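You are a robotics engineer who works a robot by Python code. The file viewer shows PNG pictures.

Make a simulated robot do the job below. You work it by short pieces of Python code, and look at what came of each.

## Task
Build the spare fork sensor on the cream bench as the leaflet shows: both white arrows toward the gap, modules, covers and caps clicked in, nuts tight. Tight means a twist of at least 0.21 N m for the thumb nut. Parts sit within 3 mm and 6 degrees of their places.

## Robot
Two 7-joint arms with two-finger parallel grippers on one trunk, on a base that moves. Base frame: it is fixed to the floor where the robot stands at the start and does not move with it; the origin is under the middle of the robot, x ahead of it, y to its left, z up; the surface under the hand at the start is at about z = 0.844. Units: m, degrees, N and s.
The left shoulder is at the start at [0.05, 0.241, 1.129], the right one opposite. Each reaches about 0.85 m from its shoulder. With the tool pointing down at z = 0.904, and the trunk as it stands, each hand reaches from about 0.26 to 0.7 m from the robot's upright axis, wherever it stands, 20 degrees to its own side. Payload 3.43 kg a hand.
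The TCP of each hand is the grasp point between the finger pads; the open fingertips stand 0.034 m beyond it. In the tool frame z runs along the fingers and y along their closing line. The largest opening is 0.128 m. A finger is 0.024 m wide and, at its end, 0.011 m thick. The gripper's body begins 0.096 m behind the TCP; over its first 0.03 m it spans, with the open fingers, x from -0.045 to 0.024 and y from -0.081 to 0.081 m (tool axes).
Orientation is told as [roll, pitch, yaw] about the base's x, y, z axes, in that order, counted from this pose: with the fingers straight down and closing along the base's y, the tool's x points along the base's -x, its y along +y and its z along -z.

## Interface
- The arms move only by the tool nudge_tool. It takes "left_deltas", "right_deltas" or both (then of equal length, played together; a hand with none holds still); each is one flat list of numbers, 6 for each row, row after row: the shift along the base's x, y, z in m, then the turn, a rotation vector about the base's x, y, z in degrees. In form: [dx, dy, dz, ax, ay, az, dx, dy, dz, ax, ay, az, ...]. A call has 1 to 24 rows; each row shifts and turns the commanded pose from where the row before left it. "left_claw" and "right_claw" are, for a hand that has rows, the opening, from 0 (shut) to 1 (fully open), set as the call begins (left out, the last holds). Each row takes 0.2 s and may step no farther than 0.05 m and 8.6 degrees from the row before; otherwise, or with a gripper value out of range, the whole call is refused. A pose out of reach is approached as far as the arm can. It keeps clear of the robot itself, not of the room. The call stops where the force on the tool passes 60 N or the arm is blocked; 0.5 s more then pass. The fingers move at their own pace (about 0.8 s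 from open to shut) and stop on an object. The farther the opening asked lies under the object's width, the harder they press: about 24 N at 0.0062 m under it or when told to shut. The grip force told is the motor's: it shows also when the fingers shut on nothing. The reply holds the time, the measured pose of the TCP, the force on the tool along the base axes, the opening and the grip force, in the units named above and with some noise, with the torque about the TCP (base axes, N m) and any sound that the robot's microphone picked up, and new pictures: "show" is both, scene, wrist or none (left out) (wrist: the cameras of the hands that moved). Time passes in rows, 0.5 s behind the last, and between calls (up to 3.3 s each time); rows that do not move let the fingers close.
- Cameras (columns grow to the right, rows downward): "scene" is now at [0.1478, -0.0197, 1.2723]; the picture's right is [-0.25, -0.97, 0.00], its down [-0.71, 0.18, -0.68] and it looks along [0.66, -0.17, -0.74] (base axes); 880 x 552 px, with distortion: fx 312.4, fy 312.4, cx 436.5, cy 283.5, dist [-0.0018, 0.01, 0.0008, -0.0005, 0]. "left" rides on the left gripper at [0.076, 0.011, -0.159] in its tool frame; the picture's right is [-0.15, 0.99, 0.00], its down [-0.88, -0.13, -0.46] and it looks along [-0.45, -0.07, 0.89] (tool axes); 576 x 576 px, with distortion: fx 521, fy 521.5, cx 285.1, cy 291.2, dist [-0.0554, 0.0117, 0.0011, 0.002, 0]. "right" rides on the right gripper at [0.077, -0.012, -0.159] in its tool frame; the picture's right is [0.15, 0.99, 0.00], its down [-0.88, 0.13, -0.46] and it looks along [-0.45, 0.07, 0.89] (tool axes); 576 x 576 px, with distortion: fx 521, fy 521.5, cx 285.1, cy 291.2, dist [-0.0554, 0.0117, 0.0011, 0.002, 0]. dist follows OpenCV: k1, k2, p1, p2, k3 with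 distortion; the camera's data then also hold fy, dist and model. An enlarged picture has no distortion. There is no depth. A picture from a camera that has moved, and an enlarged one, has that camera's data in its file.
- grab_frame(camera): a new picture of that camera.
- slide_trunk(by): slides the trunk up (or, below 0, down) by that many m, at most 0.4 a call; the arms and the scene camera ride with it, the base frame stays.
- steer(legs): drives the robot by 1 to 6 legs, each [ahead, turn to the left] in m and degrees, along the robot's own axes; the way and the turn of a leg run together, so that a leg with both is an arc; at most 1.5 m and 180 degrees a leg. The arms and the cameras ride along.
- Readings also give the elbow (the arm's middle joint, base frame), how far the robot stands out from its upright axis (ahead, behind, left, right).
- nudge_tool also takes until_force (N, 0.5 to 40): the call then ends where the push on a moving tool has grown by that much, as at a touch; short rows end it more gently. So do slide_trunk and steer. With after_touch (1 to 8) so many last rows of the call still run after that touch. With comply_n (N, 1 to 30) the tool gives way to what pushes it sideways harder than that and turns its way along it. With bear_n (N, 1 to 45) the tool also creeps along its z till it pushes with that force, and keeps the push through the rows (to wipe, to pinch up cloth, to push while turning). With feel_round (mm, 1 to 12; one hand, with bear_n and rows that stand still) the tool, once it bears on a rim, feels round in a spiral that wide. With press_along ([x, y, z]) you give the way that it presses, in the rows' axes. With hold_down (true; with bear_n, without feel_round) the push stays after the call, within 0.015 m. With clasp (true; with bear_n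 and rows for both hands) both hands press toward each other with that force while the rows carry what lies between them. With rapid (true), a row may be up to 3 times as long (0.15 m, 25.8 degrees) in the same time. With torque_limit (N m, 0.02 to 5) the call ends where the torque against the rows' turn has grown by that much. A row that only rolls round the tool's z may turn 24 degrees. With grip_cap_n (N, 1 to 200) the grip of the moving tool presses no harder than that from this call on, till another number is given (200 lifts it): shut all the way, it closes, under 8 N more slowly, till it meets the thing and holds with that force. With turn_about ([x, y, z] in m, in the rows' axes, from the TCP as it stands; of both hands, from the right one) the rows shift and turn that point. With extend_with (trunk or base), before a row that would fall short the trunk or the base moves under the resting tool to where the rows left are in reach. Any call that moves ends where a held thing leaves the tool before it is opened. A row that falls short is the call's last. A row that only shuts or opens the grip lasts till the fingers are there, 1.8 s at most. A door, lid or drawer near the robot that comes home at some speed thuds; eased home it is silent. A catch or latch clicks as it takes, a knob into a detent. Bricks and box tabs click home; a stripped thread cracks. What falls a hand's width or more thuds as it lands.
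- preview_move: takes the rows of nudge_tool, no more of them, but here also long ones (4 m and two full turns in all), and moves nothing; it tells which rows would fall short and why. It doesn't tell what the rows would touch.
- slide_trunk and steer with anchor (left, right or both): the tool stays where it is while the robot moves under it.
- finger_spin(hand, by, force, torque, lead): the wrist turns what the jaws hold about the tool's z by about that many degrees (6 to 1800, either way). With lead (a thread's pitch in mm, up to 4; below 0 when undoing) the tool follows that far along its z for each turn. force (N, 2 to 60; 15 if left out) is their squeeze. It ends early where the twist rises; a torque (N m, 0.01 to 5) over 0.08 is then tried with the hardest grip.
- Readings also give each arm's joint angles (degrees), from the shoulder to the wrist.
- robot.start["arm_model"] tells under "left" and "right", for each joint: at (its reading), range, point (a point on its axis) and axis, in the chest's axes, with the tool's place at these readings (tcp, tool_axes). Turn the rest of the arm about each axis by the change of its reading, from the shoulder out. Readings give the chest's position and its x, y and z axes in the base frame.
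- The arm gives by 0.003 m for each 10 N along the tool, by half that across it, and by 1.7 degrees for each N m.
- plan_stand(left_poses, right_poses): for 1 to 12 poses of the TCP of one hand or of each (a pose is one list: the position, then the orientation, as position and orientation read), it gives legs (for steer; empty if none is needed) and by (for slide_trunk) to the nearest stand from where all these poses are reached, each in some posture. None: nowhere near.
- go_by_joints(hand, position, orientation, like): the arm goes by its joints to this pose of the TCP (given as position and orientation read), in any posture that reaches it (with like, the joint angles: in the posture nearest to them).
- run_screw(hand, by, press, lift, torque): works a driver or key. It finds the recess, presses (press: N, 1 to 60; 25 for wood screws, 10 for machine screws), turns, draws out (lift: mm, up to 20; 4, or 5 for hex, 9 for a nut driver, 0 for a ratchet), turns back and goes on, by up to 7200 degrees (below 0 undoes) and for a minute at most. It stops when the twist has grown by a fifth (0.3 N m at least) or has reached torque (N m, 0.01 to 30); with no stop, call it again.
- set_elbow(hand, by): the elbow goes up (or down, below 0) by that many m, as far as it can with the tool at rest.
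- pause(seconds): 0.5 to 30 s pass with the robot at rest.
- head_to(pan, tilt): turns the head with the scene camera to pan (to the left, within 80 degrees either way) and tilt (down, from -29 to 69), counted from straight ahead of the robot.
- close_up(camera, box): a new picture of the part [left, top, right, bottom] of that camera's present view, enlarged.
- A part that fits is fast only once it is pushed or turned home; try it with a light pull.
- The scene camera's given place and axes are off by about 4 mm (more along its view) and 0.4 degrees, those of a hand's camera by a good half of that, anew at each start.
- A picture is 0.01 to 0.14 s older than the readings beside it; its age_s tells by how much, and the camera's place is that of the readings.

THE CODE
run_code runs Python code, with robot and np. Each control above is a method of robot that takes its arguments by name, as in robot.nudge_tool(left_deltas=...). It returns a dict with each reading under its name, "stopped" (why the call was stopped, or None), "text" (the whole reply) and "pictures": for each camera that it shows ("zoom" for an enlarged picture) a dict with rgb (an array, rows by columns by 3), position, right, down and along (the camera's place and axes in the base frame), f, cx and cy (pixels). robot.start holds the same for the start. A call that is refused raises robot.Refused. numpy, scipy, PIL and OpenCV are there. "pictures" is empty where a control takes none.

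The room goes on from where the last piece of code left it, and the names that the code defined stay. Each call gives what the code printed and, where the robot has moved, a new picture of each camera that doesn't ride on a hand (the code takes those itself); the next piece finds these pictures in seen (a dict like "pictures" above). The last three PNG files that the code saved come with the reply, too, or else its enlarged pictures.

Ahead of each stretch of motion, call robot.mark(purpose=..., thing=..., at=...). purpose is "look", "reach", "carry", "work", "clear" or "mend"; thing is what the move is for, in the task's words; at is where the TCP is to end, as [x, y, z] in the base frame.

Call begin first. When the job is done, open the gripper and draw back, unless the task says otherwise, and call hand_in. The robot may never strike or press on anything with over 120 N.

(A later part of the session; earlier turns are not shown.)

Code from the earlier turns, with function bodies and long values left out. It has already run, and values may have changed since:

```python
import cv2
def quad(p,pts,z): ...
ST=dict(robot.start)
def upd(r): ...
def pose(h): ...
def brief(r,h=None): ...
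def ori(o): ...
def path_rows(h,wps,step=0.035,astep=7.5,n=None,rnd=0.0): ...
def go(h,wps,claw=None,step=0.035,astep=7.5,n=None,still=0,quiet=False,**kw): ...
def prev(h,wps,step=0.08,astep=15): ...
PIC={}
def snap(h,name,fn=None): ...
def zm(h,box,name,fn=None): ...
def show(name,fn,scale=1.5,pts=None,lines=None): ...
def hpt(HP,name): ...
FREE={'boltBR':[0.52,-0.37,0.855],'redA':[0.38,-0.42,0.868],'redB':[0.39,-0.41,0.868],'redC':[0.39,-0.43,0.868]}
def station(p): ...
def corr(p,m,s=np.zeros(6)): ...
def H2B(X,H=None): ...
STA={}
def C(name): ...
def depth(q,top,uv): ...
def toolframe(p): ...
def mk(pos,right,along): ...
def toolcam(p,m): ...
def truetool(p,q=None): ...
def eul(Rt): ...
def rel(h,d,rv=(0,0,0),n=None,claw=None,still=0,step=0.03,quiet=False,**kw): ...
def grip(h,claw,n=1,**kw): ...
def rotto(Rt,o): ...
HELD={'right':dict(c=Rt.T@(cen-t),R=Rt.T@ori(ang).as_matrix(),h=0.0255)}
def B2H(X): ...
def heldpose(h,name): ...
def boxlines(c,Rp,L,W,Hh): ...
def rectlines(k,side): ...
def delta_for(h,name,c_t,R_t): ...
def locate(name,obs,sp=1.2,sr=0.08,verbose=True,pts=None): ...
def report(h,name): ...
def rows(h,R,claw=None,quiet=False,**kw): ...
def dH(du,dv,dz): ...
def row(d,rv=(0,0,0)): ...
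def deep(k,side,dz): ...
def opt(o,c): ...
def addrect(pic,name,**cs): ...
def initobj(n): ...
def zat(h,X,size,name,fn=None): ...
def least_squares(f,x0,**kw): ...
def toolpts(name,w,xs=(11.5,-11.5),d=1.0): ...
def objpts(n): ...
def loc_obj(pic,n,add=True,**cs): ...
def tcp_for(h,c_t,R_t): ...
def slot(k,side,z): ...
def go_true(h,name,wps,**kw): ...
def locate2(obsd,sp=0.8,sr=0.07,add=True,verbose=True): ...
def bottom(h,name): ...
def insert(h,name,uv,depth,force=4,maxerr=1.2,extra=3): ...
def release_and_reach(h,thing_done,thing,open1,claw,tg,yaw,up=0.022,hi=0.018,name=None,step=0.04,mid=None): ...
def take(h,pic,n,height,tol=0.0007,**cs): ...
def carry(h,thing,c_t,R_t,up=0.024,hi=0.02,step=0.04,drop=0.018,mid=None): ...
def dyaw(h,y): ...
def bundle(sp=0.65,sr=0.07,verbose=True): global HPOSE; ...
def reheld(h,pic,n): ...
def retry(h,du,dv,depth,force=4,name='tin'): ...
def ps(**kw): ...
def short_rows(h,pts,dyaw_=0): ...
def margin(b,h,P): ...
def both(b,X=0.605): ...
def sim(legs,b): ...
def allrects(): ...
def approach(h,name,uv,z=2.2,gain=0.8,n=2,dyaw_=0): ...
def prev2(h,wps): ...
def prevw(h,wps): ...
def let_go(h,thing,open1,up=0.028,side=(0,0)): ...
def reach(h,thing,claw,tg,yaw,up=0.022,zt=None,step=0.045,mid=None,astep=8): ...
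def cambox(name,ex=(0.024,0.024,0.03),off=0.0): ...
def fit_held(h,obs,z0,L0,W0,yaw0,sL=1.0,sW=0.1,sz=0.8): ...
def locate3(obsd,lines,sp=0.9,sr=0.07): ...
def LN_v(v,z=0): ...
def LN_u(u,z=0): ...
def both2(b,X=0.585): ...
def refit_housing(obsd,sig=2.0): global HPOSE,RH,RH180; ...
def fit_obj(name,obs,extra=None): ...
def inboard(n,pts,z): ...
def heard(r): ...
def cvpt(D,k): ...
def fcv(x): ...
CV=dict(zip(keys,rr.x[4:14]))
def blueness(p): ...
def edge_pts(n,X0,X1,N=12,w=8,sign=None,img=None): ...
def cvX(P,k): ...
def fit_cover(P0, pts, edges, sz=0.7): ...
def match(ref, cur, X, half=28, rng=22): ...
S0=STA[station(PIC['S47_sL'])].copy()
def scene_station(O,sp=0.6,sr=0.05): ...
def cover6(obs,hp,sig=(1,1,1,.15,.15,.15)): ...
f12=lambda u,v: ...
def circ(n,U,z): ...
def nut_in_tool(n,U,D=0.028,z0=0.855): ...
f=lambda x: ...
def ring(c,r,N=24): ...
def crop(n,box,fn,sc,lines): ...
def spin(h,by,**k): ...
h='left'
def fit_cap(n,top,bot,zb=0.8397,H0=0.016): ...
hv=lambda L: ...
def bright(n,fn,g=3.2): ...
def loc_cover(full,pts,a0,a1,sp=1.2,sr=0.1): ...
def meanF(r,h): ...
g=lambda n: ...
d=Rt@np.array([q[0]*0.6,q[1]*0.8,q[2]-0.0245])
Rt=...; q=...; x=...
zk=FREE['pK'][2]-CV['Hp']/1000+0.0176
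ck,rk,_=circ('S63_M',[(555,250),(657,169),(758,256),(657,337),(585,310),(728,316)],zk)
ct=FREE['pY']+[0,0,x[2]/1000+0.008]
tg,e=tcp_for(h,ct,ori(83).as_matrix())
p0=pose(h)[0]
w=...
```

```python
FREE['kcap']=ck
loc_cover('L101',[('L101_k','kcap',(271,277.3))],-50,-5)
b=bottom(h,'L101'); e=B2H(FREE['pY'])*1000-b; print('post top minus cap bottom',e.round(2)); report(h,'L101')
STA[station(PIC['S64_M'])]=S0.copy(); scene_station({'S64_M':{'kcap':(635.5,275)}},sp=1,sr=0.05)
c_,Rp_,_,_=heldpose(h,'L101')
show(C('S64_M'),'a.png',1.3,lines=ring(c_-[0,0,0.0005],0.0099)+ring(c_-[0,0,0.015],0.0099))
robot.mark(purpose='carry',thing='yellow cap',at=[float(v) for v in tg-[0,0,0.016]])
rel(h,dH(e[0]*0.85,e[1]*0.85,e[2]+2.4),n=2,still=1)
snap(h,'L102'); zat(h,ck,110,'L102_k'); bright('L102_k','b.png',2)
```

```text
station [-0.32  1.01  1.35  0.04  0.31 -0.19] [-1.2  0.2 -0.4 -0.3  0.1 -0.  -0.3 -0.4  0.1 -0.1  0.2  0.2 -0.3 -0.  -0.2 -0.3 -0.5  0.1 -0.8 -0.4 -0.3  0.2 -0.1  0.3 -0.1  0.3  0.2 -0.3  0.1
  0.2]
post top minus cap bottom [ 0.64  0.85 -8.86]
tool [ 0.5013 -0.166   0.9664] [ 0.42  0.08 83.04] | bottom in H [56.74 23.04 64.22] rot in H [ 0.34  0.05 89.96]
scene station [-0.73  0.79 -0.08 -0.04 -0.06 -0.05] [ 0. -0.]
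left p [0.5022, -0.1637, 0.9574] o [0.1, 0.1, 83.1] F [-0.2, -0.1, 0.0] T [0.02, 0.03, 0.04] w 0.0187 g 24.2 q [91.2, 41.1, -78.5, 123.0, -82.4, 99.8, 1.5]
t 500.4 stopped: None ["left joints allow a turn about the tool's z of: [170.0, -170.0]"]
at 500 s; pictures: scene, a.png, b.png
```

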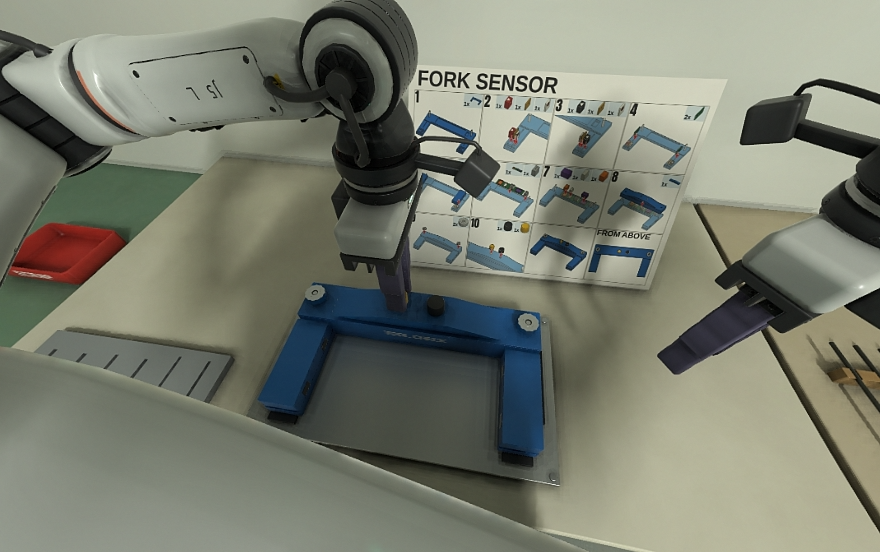

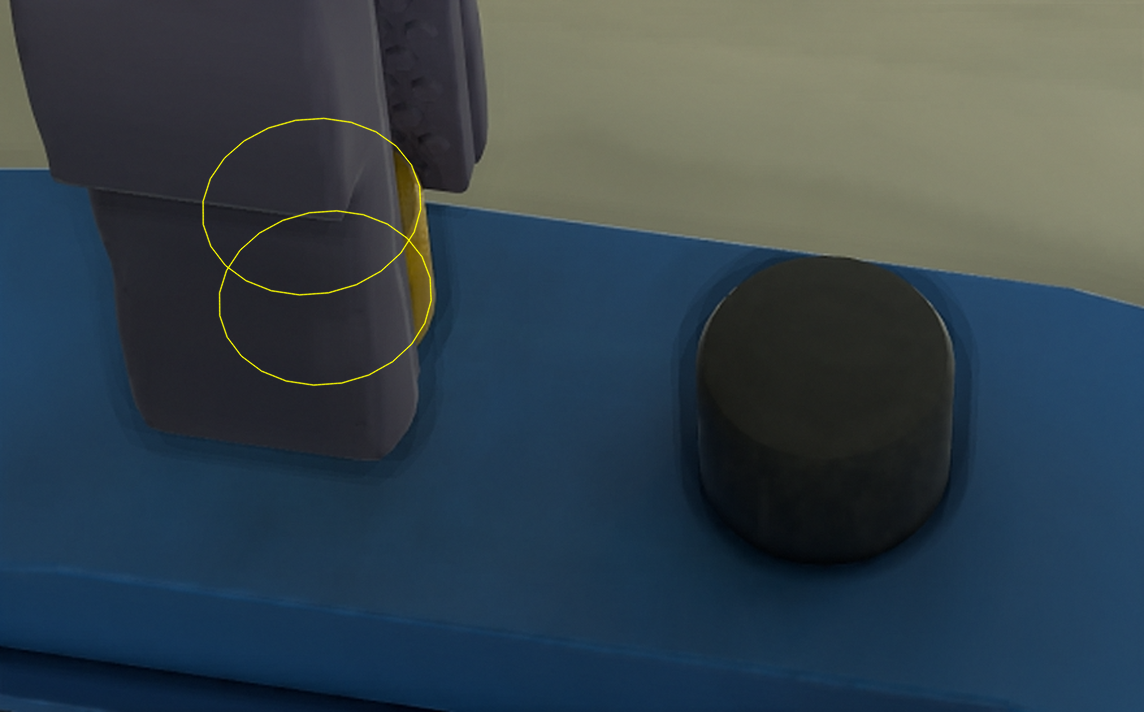

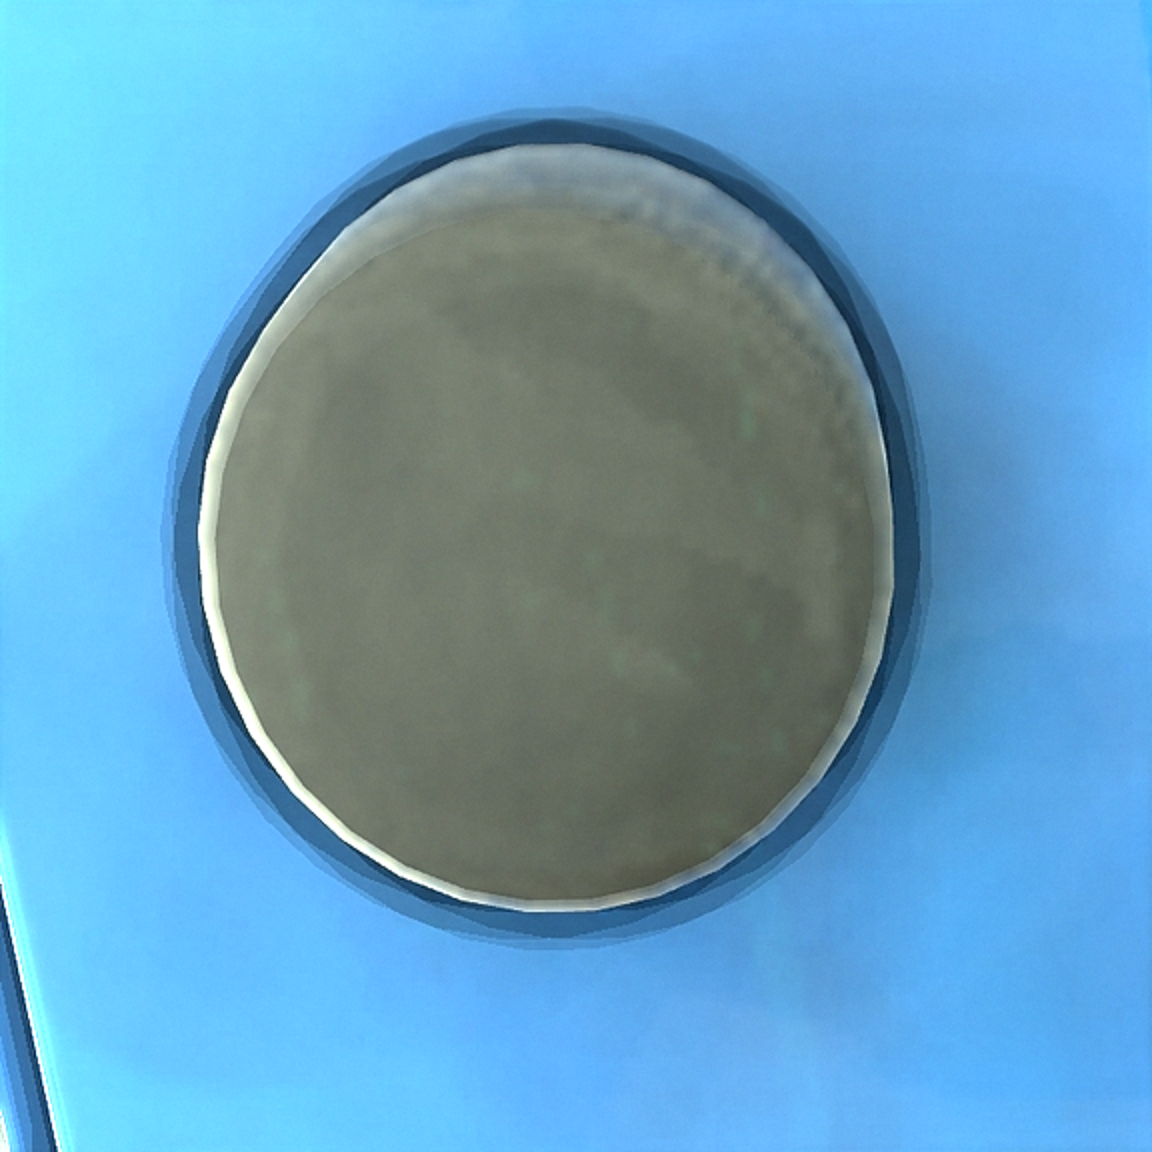

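```python
loc_cover('L102',[('L102_k','kcap',(273,276.8))],-50,-5)
b=bottom(h,'L102'); e=B2H(FREE['pY'])*1000-b+[0,0.15,0]; print('post top minus cap bottom',e.round(2))
if np.abs(e[:2]).max()<1.2:
    p0=toolframe(PIC['L102'])[0]
    robot.mark(purpose='work',thing='yellow cap',at=[float(v) for v in pose(h)[0]-[0,0,0.0098]])
    r=rows(h,[row(dH(e[0]*0.8,e[1]*0.8,-0.6))]+[row(dH(0,0,-2))]*10,until_force=8); print(heard(r))
    p=snap(h,'L103','a.png'); print(((toolframe(p)[0]-p0)*1000).round(2)); zm(h,[185,80,385,280],'L103_z','b.png'); zat('scene',H2B(np.array([0.0579,0.0,0.055])),50,'S65_M','c.png')
```

```text
station [ 0.24  0.91  1.84  0.03  0.34 -0.04] [-1.7  0.2 -0.2 -0.2 -0.1 -0.4  0.  -0.  -0.   0.3 -0.5 -0.3 -0.7 -0.1 -0.1  0.1 -0.5  0.  -0.  -0.1  0.2  0.1 -0.4 -0.2  0.   0.2 -0.5 -0.  -0.2
  0.1]
post top minus cap bottom [ 0.84 -0.1  -1.91]
left p [0.5027, -0.163, 0.9482] o [0.2, 0.1, 83.1] F [-1.4, -0.3, -1.8] T [-0.04, 0.08, 0.02] w 0.0187 g 24.4 q [90.0, 41.4, -79.2, 123.2, -83.8, 99.0, 1.1]
t 502.6 stopped: stopped in row 9 (left hand): the force on the tool changed by as much as was asked; the commanded pose now lies on the row's line, as far along as the tool got ["left joints allow a turn about the tool's z of: [170.0, -170.0]", 'heard: snap', "stopped in row 9 (left hand): the force on the tool changed by as much as was asked; the commanded pose now lies on the row's line, as far along as the tool got"]
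['heard: snap']
[ 0.92  0.67 -7.59]
at 503 s; pictures: scene, a.png, b.png, c.png
```

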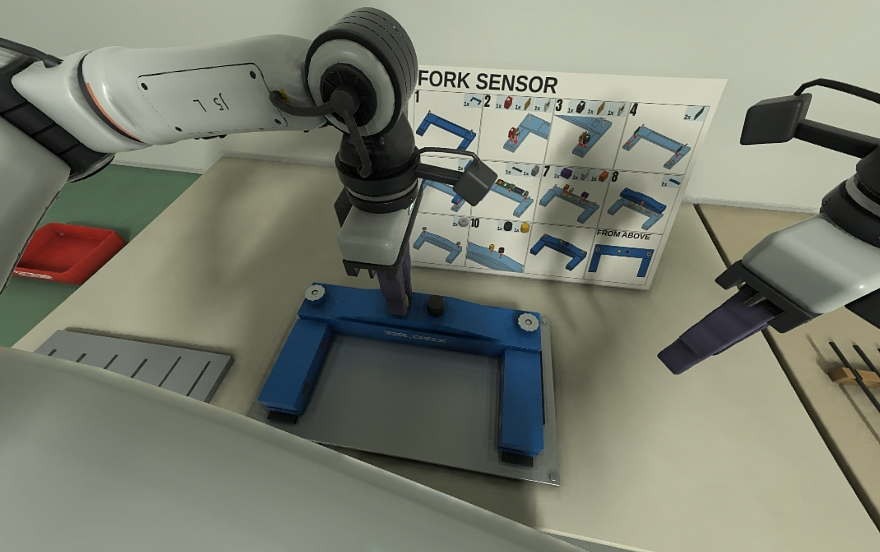

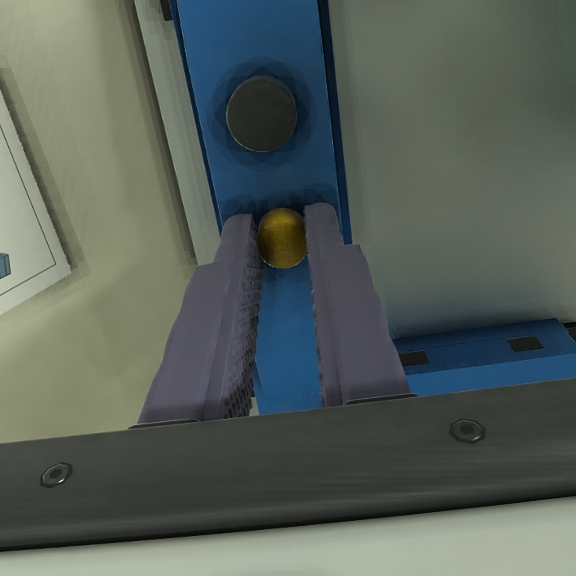

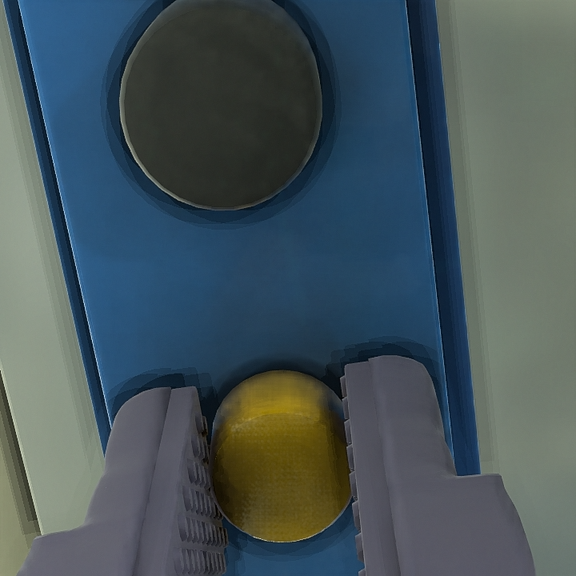

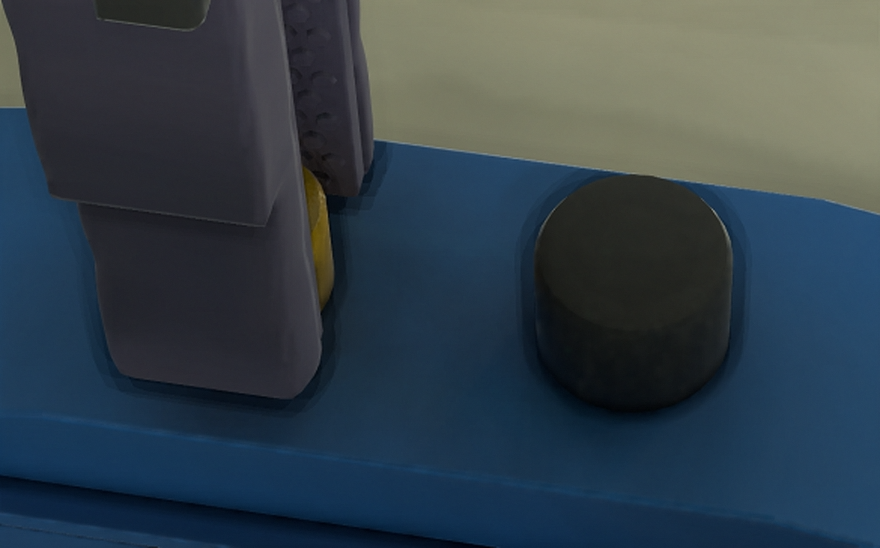

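```python
robot.mark(purpose='work',thing='yellow cap',at=[float(v) for v in pose(h)[0]+[0,0,0.001]])
r=rows(h,[row([0,0,0.001]),row([0,0,0]),row([0,0,0]),row([0,0,0])],until_force=3); print(heard(r),meanF(r,h))
zm(h,[185,80,385,280],'L104_z','a.png')
g=lambda n:cv2.cvtColor(PIC[n]['rgb'],cv2.COLOR_RGB2GRAY)[0:260,80:360].astype(np.float32)
print('black cap shift px',cv2.phaseCorrelate(g('L103_z'),g('L104_z')))
```

```text
left p [0.5027, -0.163, 0.9482] o [0.2, 0.1, 83.1] F [-0.5, -0.4, -0.9] T [0.01, 0.09, 0.0] w 0.0187 g 23.6 q [90.0, 41.4, -79.2, 123.2, -83.8, 99.0, 1.2]
t 503.7 stopped: stopped in row 3 (left hand): the force on the tool changed by as much as was asked; the commanded pose now lies on the row's line, as far along as the tool got ["left joints allow a turn about the tool's z of: [170.0, -170.0]", "stopped in row 3 (left hand): the force on the tool changed by as much as was asked; the commanded pose now lies on the row's line, as far along as the tool got"]
[] [-0.22, -0.46, -5.06]
black cap shift px ((0.051839484997771024, -0.0059408234886859645), 0.9884698175599055)
at 504 s; pictures: scene, a.png
```

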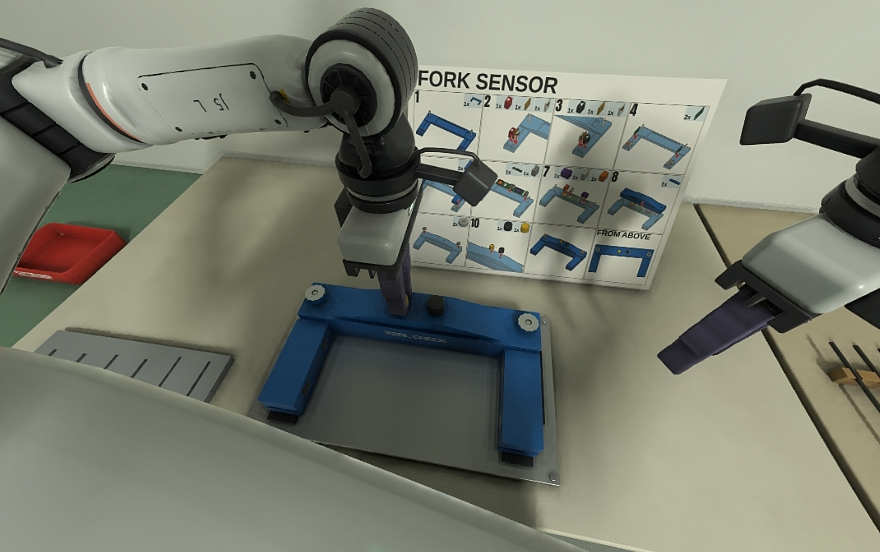

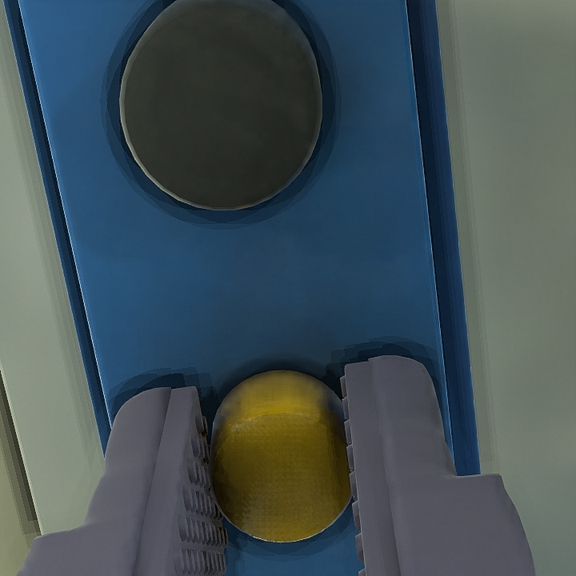

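```python
p0=pose(h)[0]
robot.mark(purpose='clear',thing='yellow cap',at=[0.51,0.10,1.02])
rows(h,[np.zeros(6),row([0,0,0.012]),row([0,0,0.016])],claw=0.3,quiet=True)
go(h,[([0.504,-0.12,0.998],None),([0.51,0.10,1.02],None)],claw=0.5,step=0.045)
zat('scene',H2B(np.array([0.0,0.0,0.02])),215,'F1','a.png')
zat('scene',H2B(np.array([0.0579,0.0,0.055])),56,'F2','b.png')
zm('scene',[462,208,672,292],'F3','c.png')
```

```text
left p [0.5098, 0.1008, 1.0217] o [0.2, 0.2, 83.1] F [0.2, 0.1, -0.4] T [0.0, 0.02, -0.02] w 0.0637 g 0.1 q [91.2, 91.6, -63.8, 125.9, -72.8, 111.9, -43.5]
t 507.2 stopped: None ["left joints allow a turn about the tool's z of: [120.0, -210.0]"]
at 507 s; pictures: scene, a.png, b.png, c.png
```

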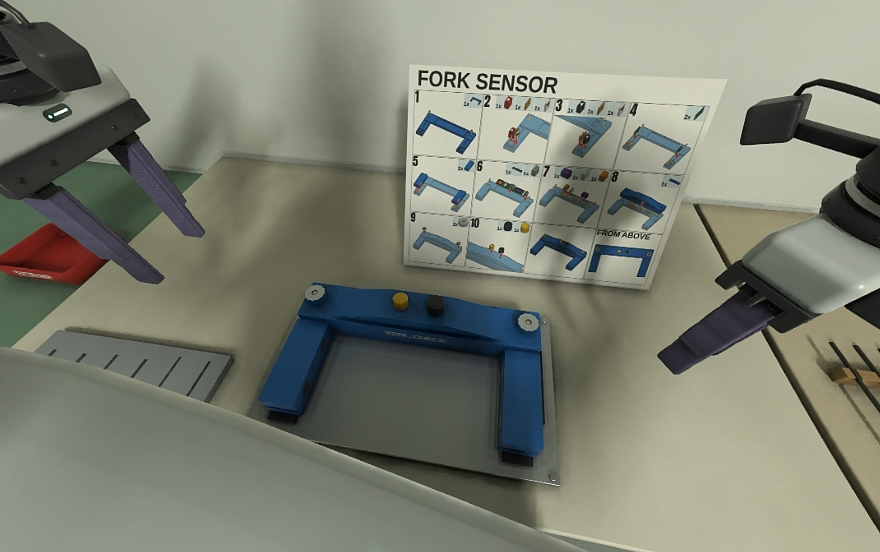

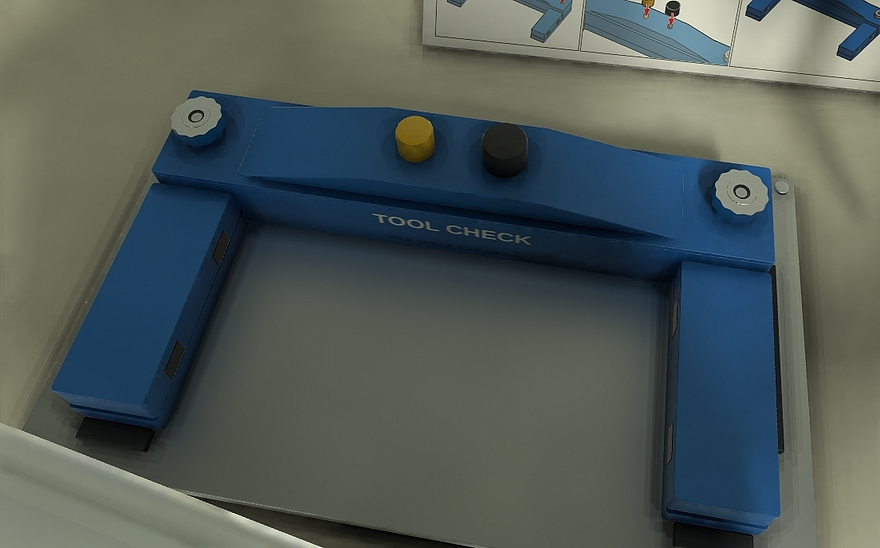

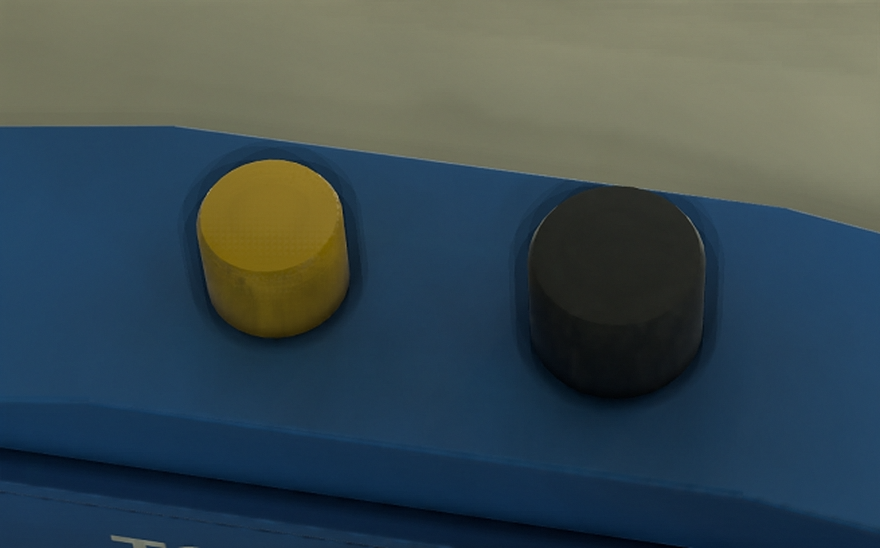

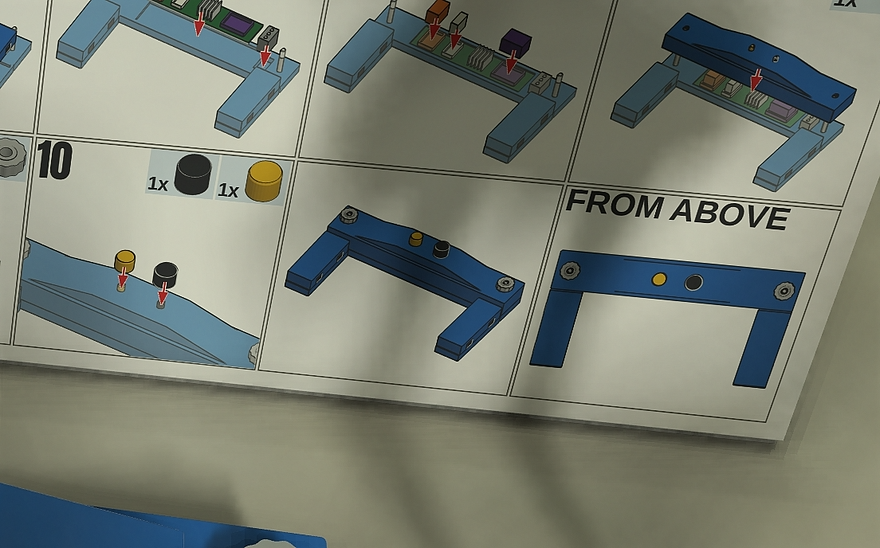

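```python
zat('scene',H2B(np.array([-0.08,0.146,0.005])),60,'F4','a.png')
zat('scene',H2B(np.array([-0.08,-0.146,0.005])),70,'F5','b.png')
zat('scene',H2B(np.array([0.0579,0.14,0.035])),44,'F6','c.png')
```

```text
at 507 s; pictures: a.png, b.png, c.png
```

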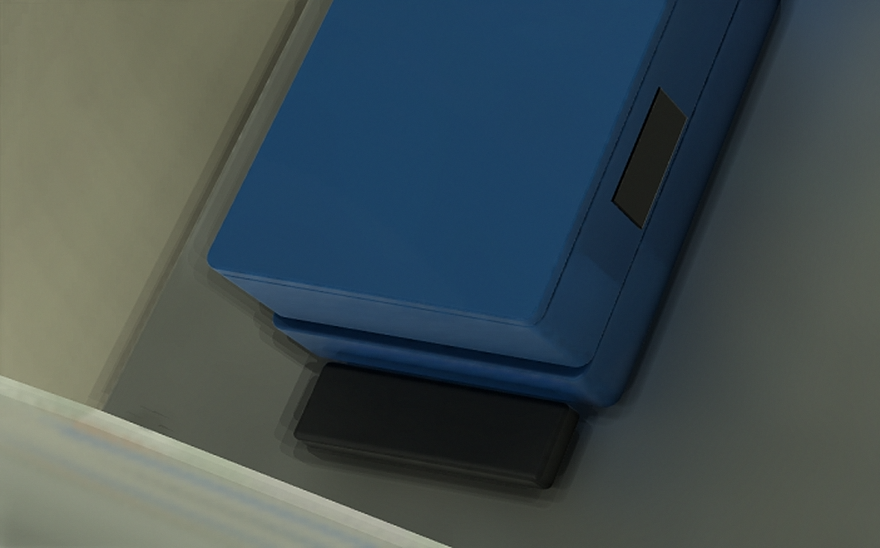

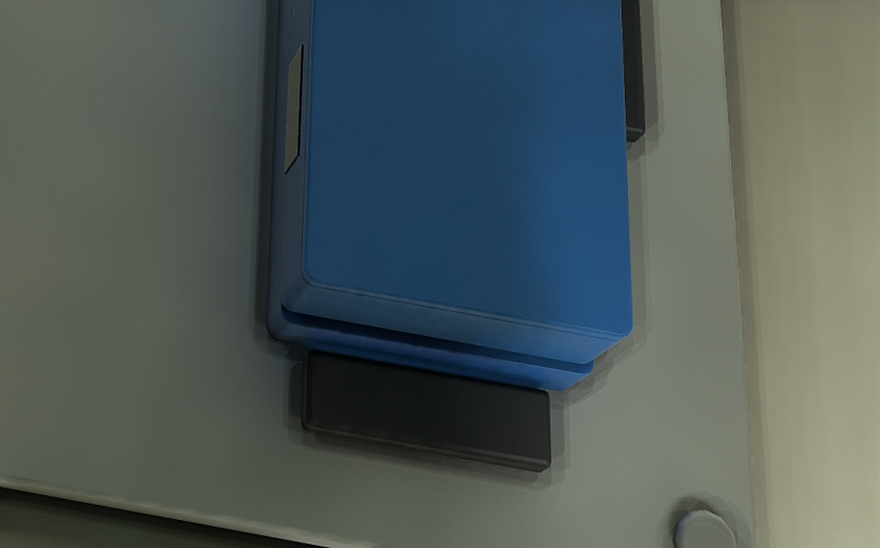

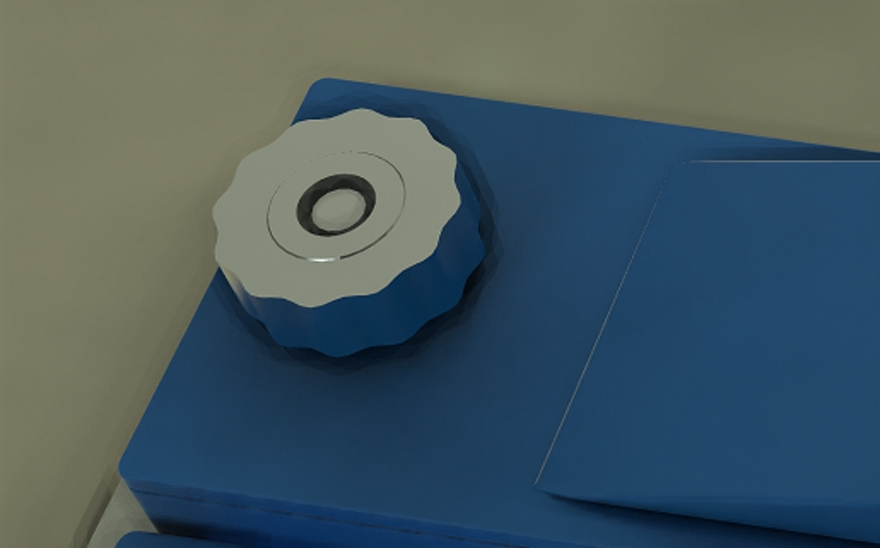

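Request:
hand_in()

```text
Handed in.
```

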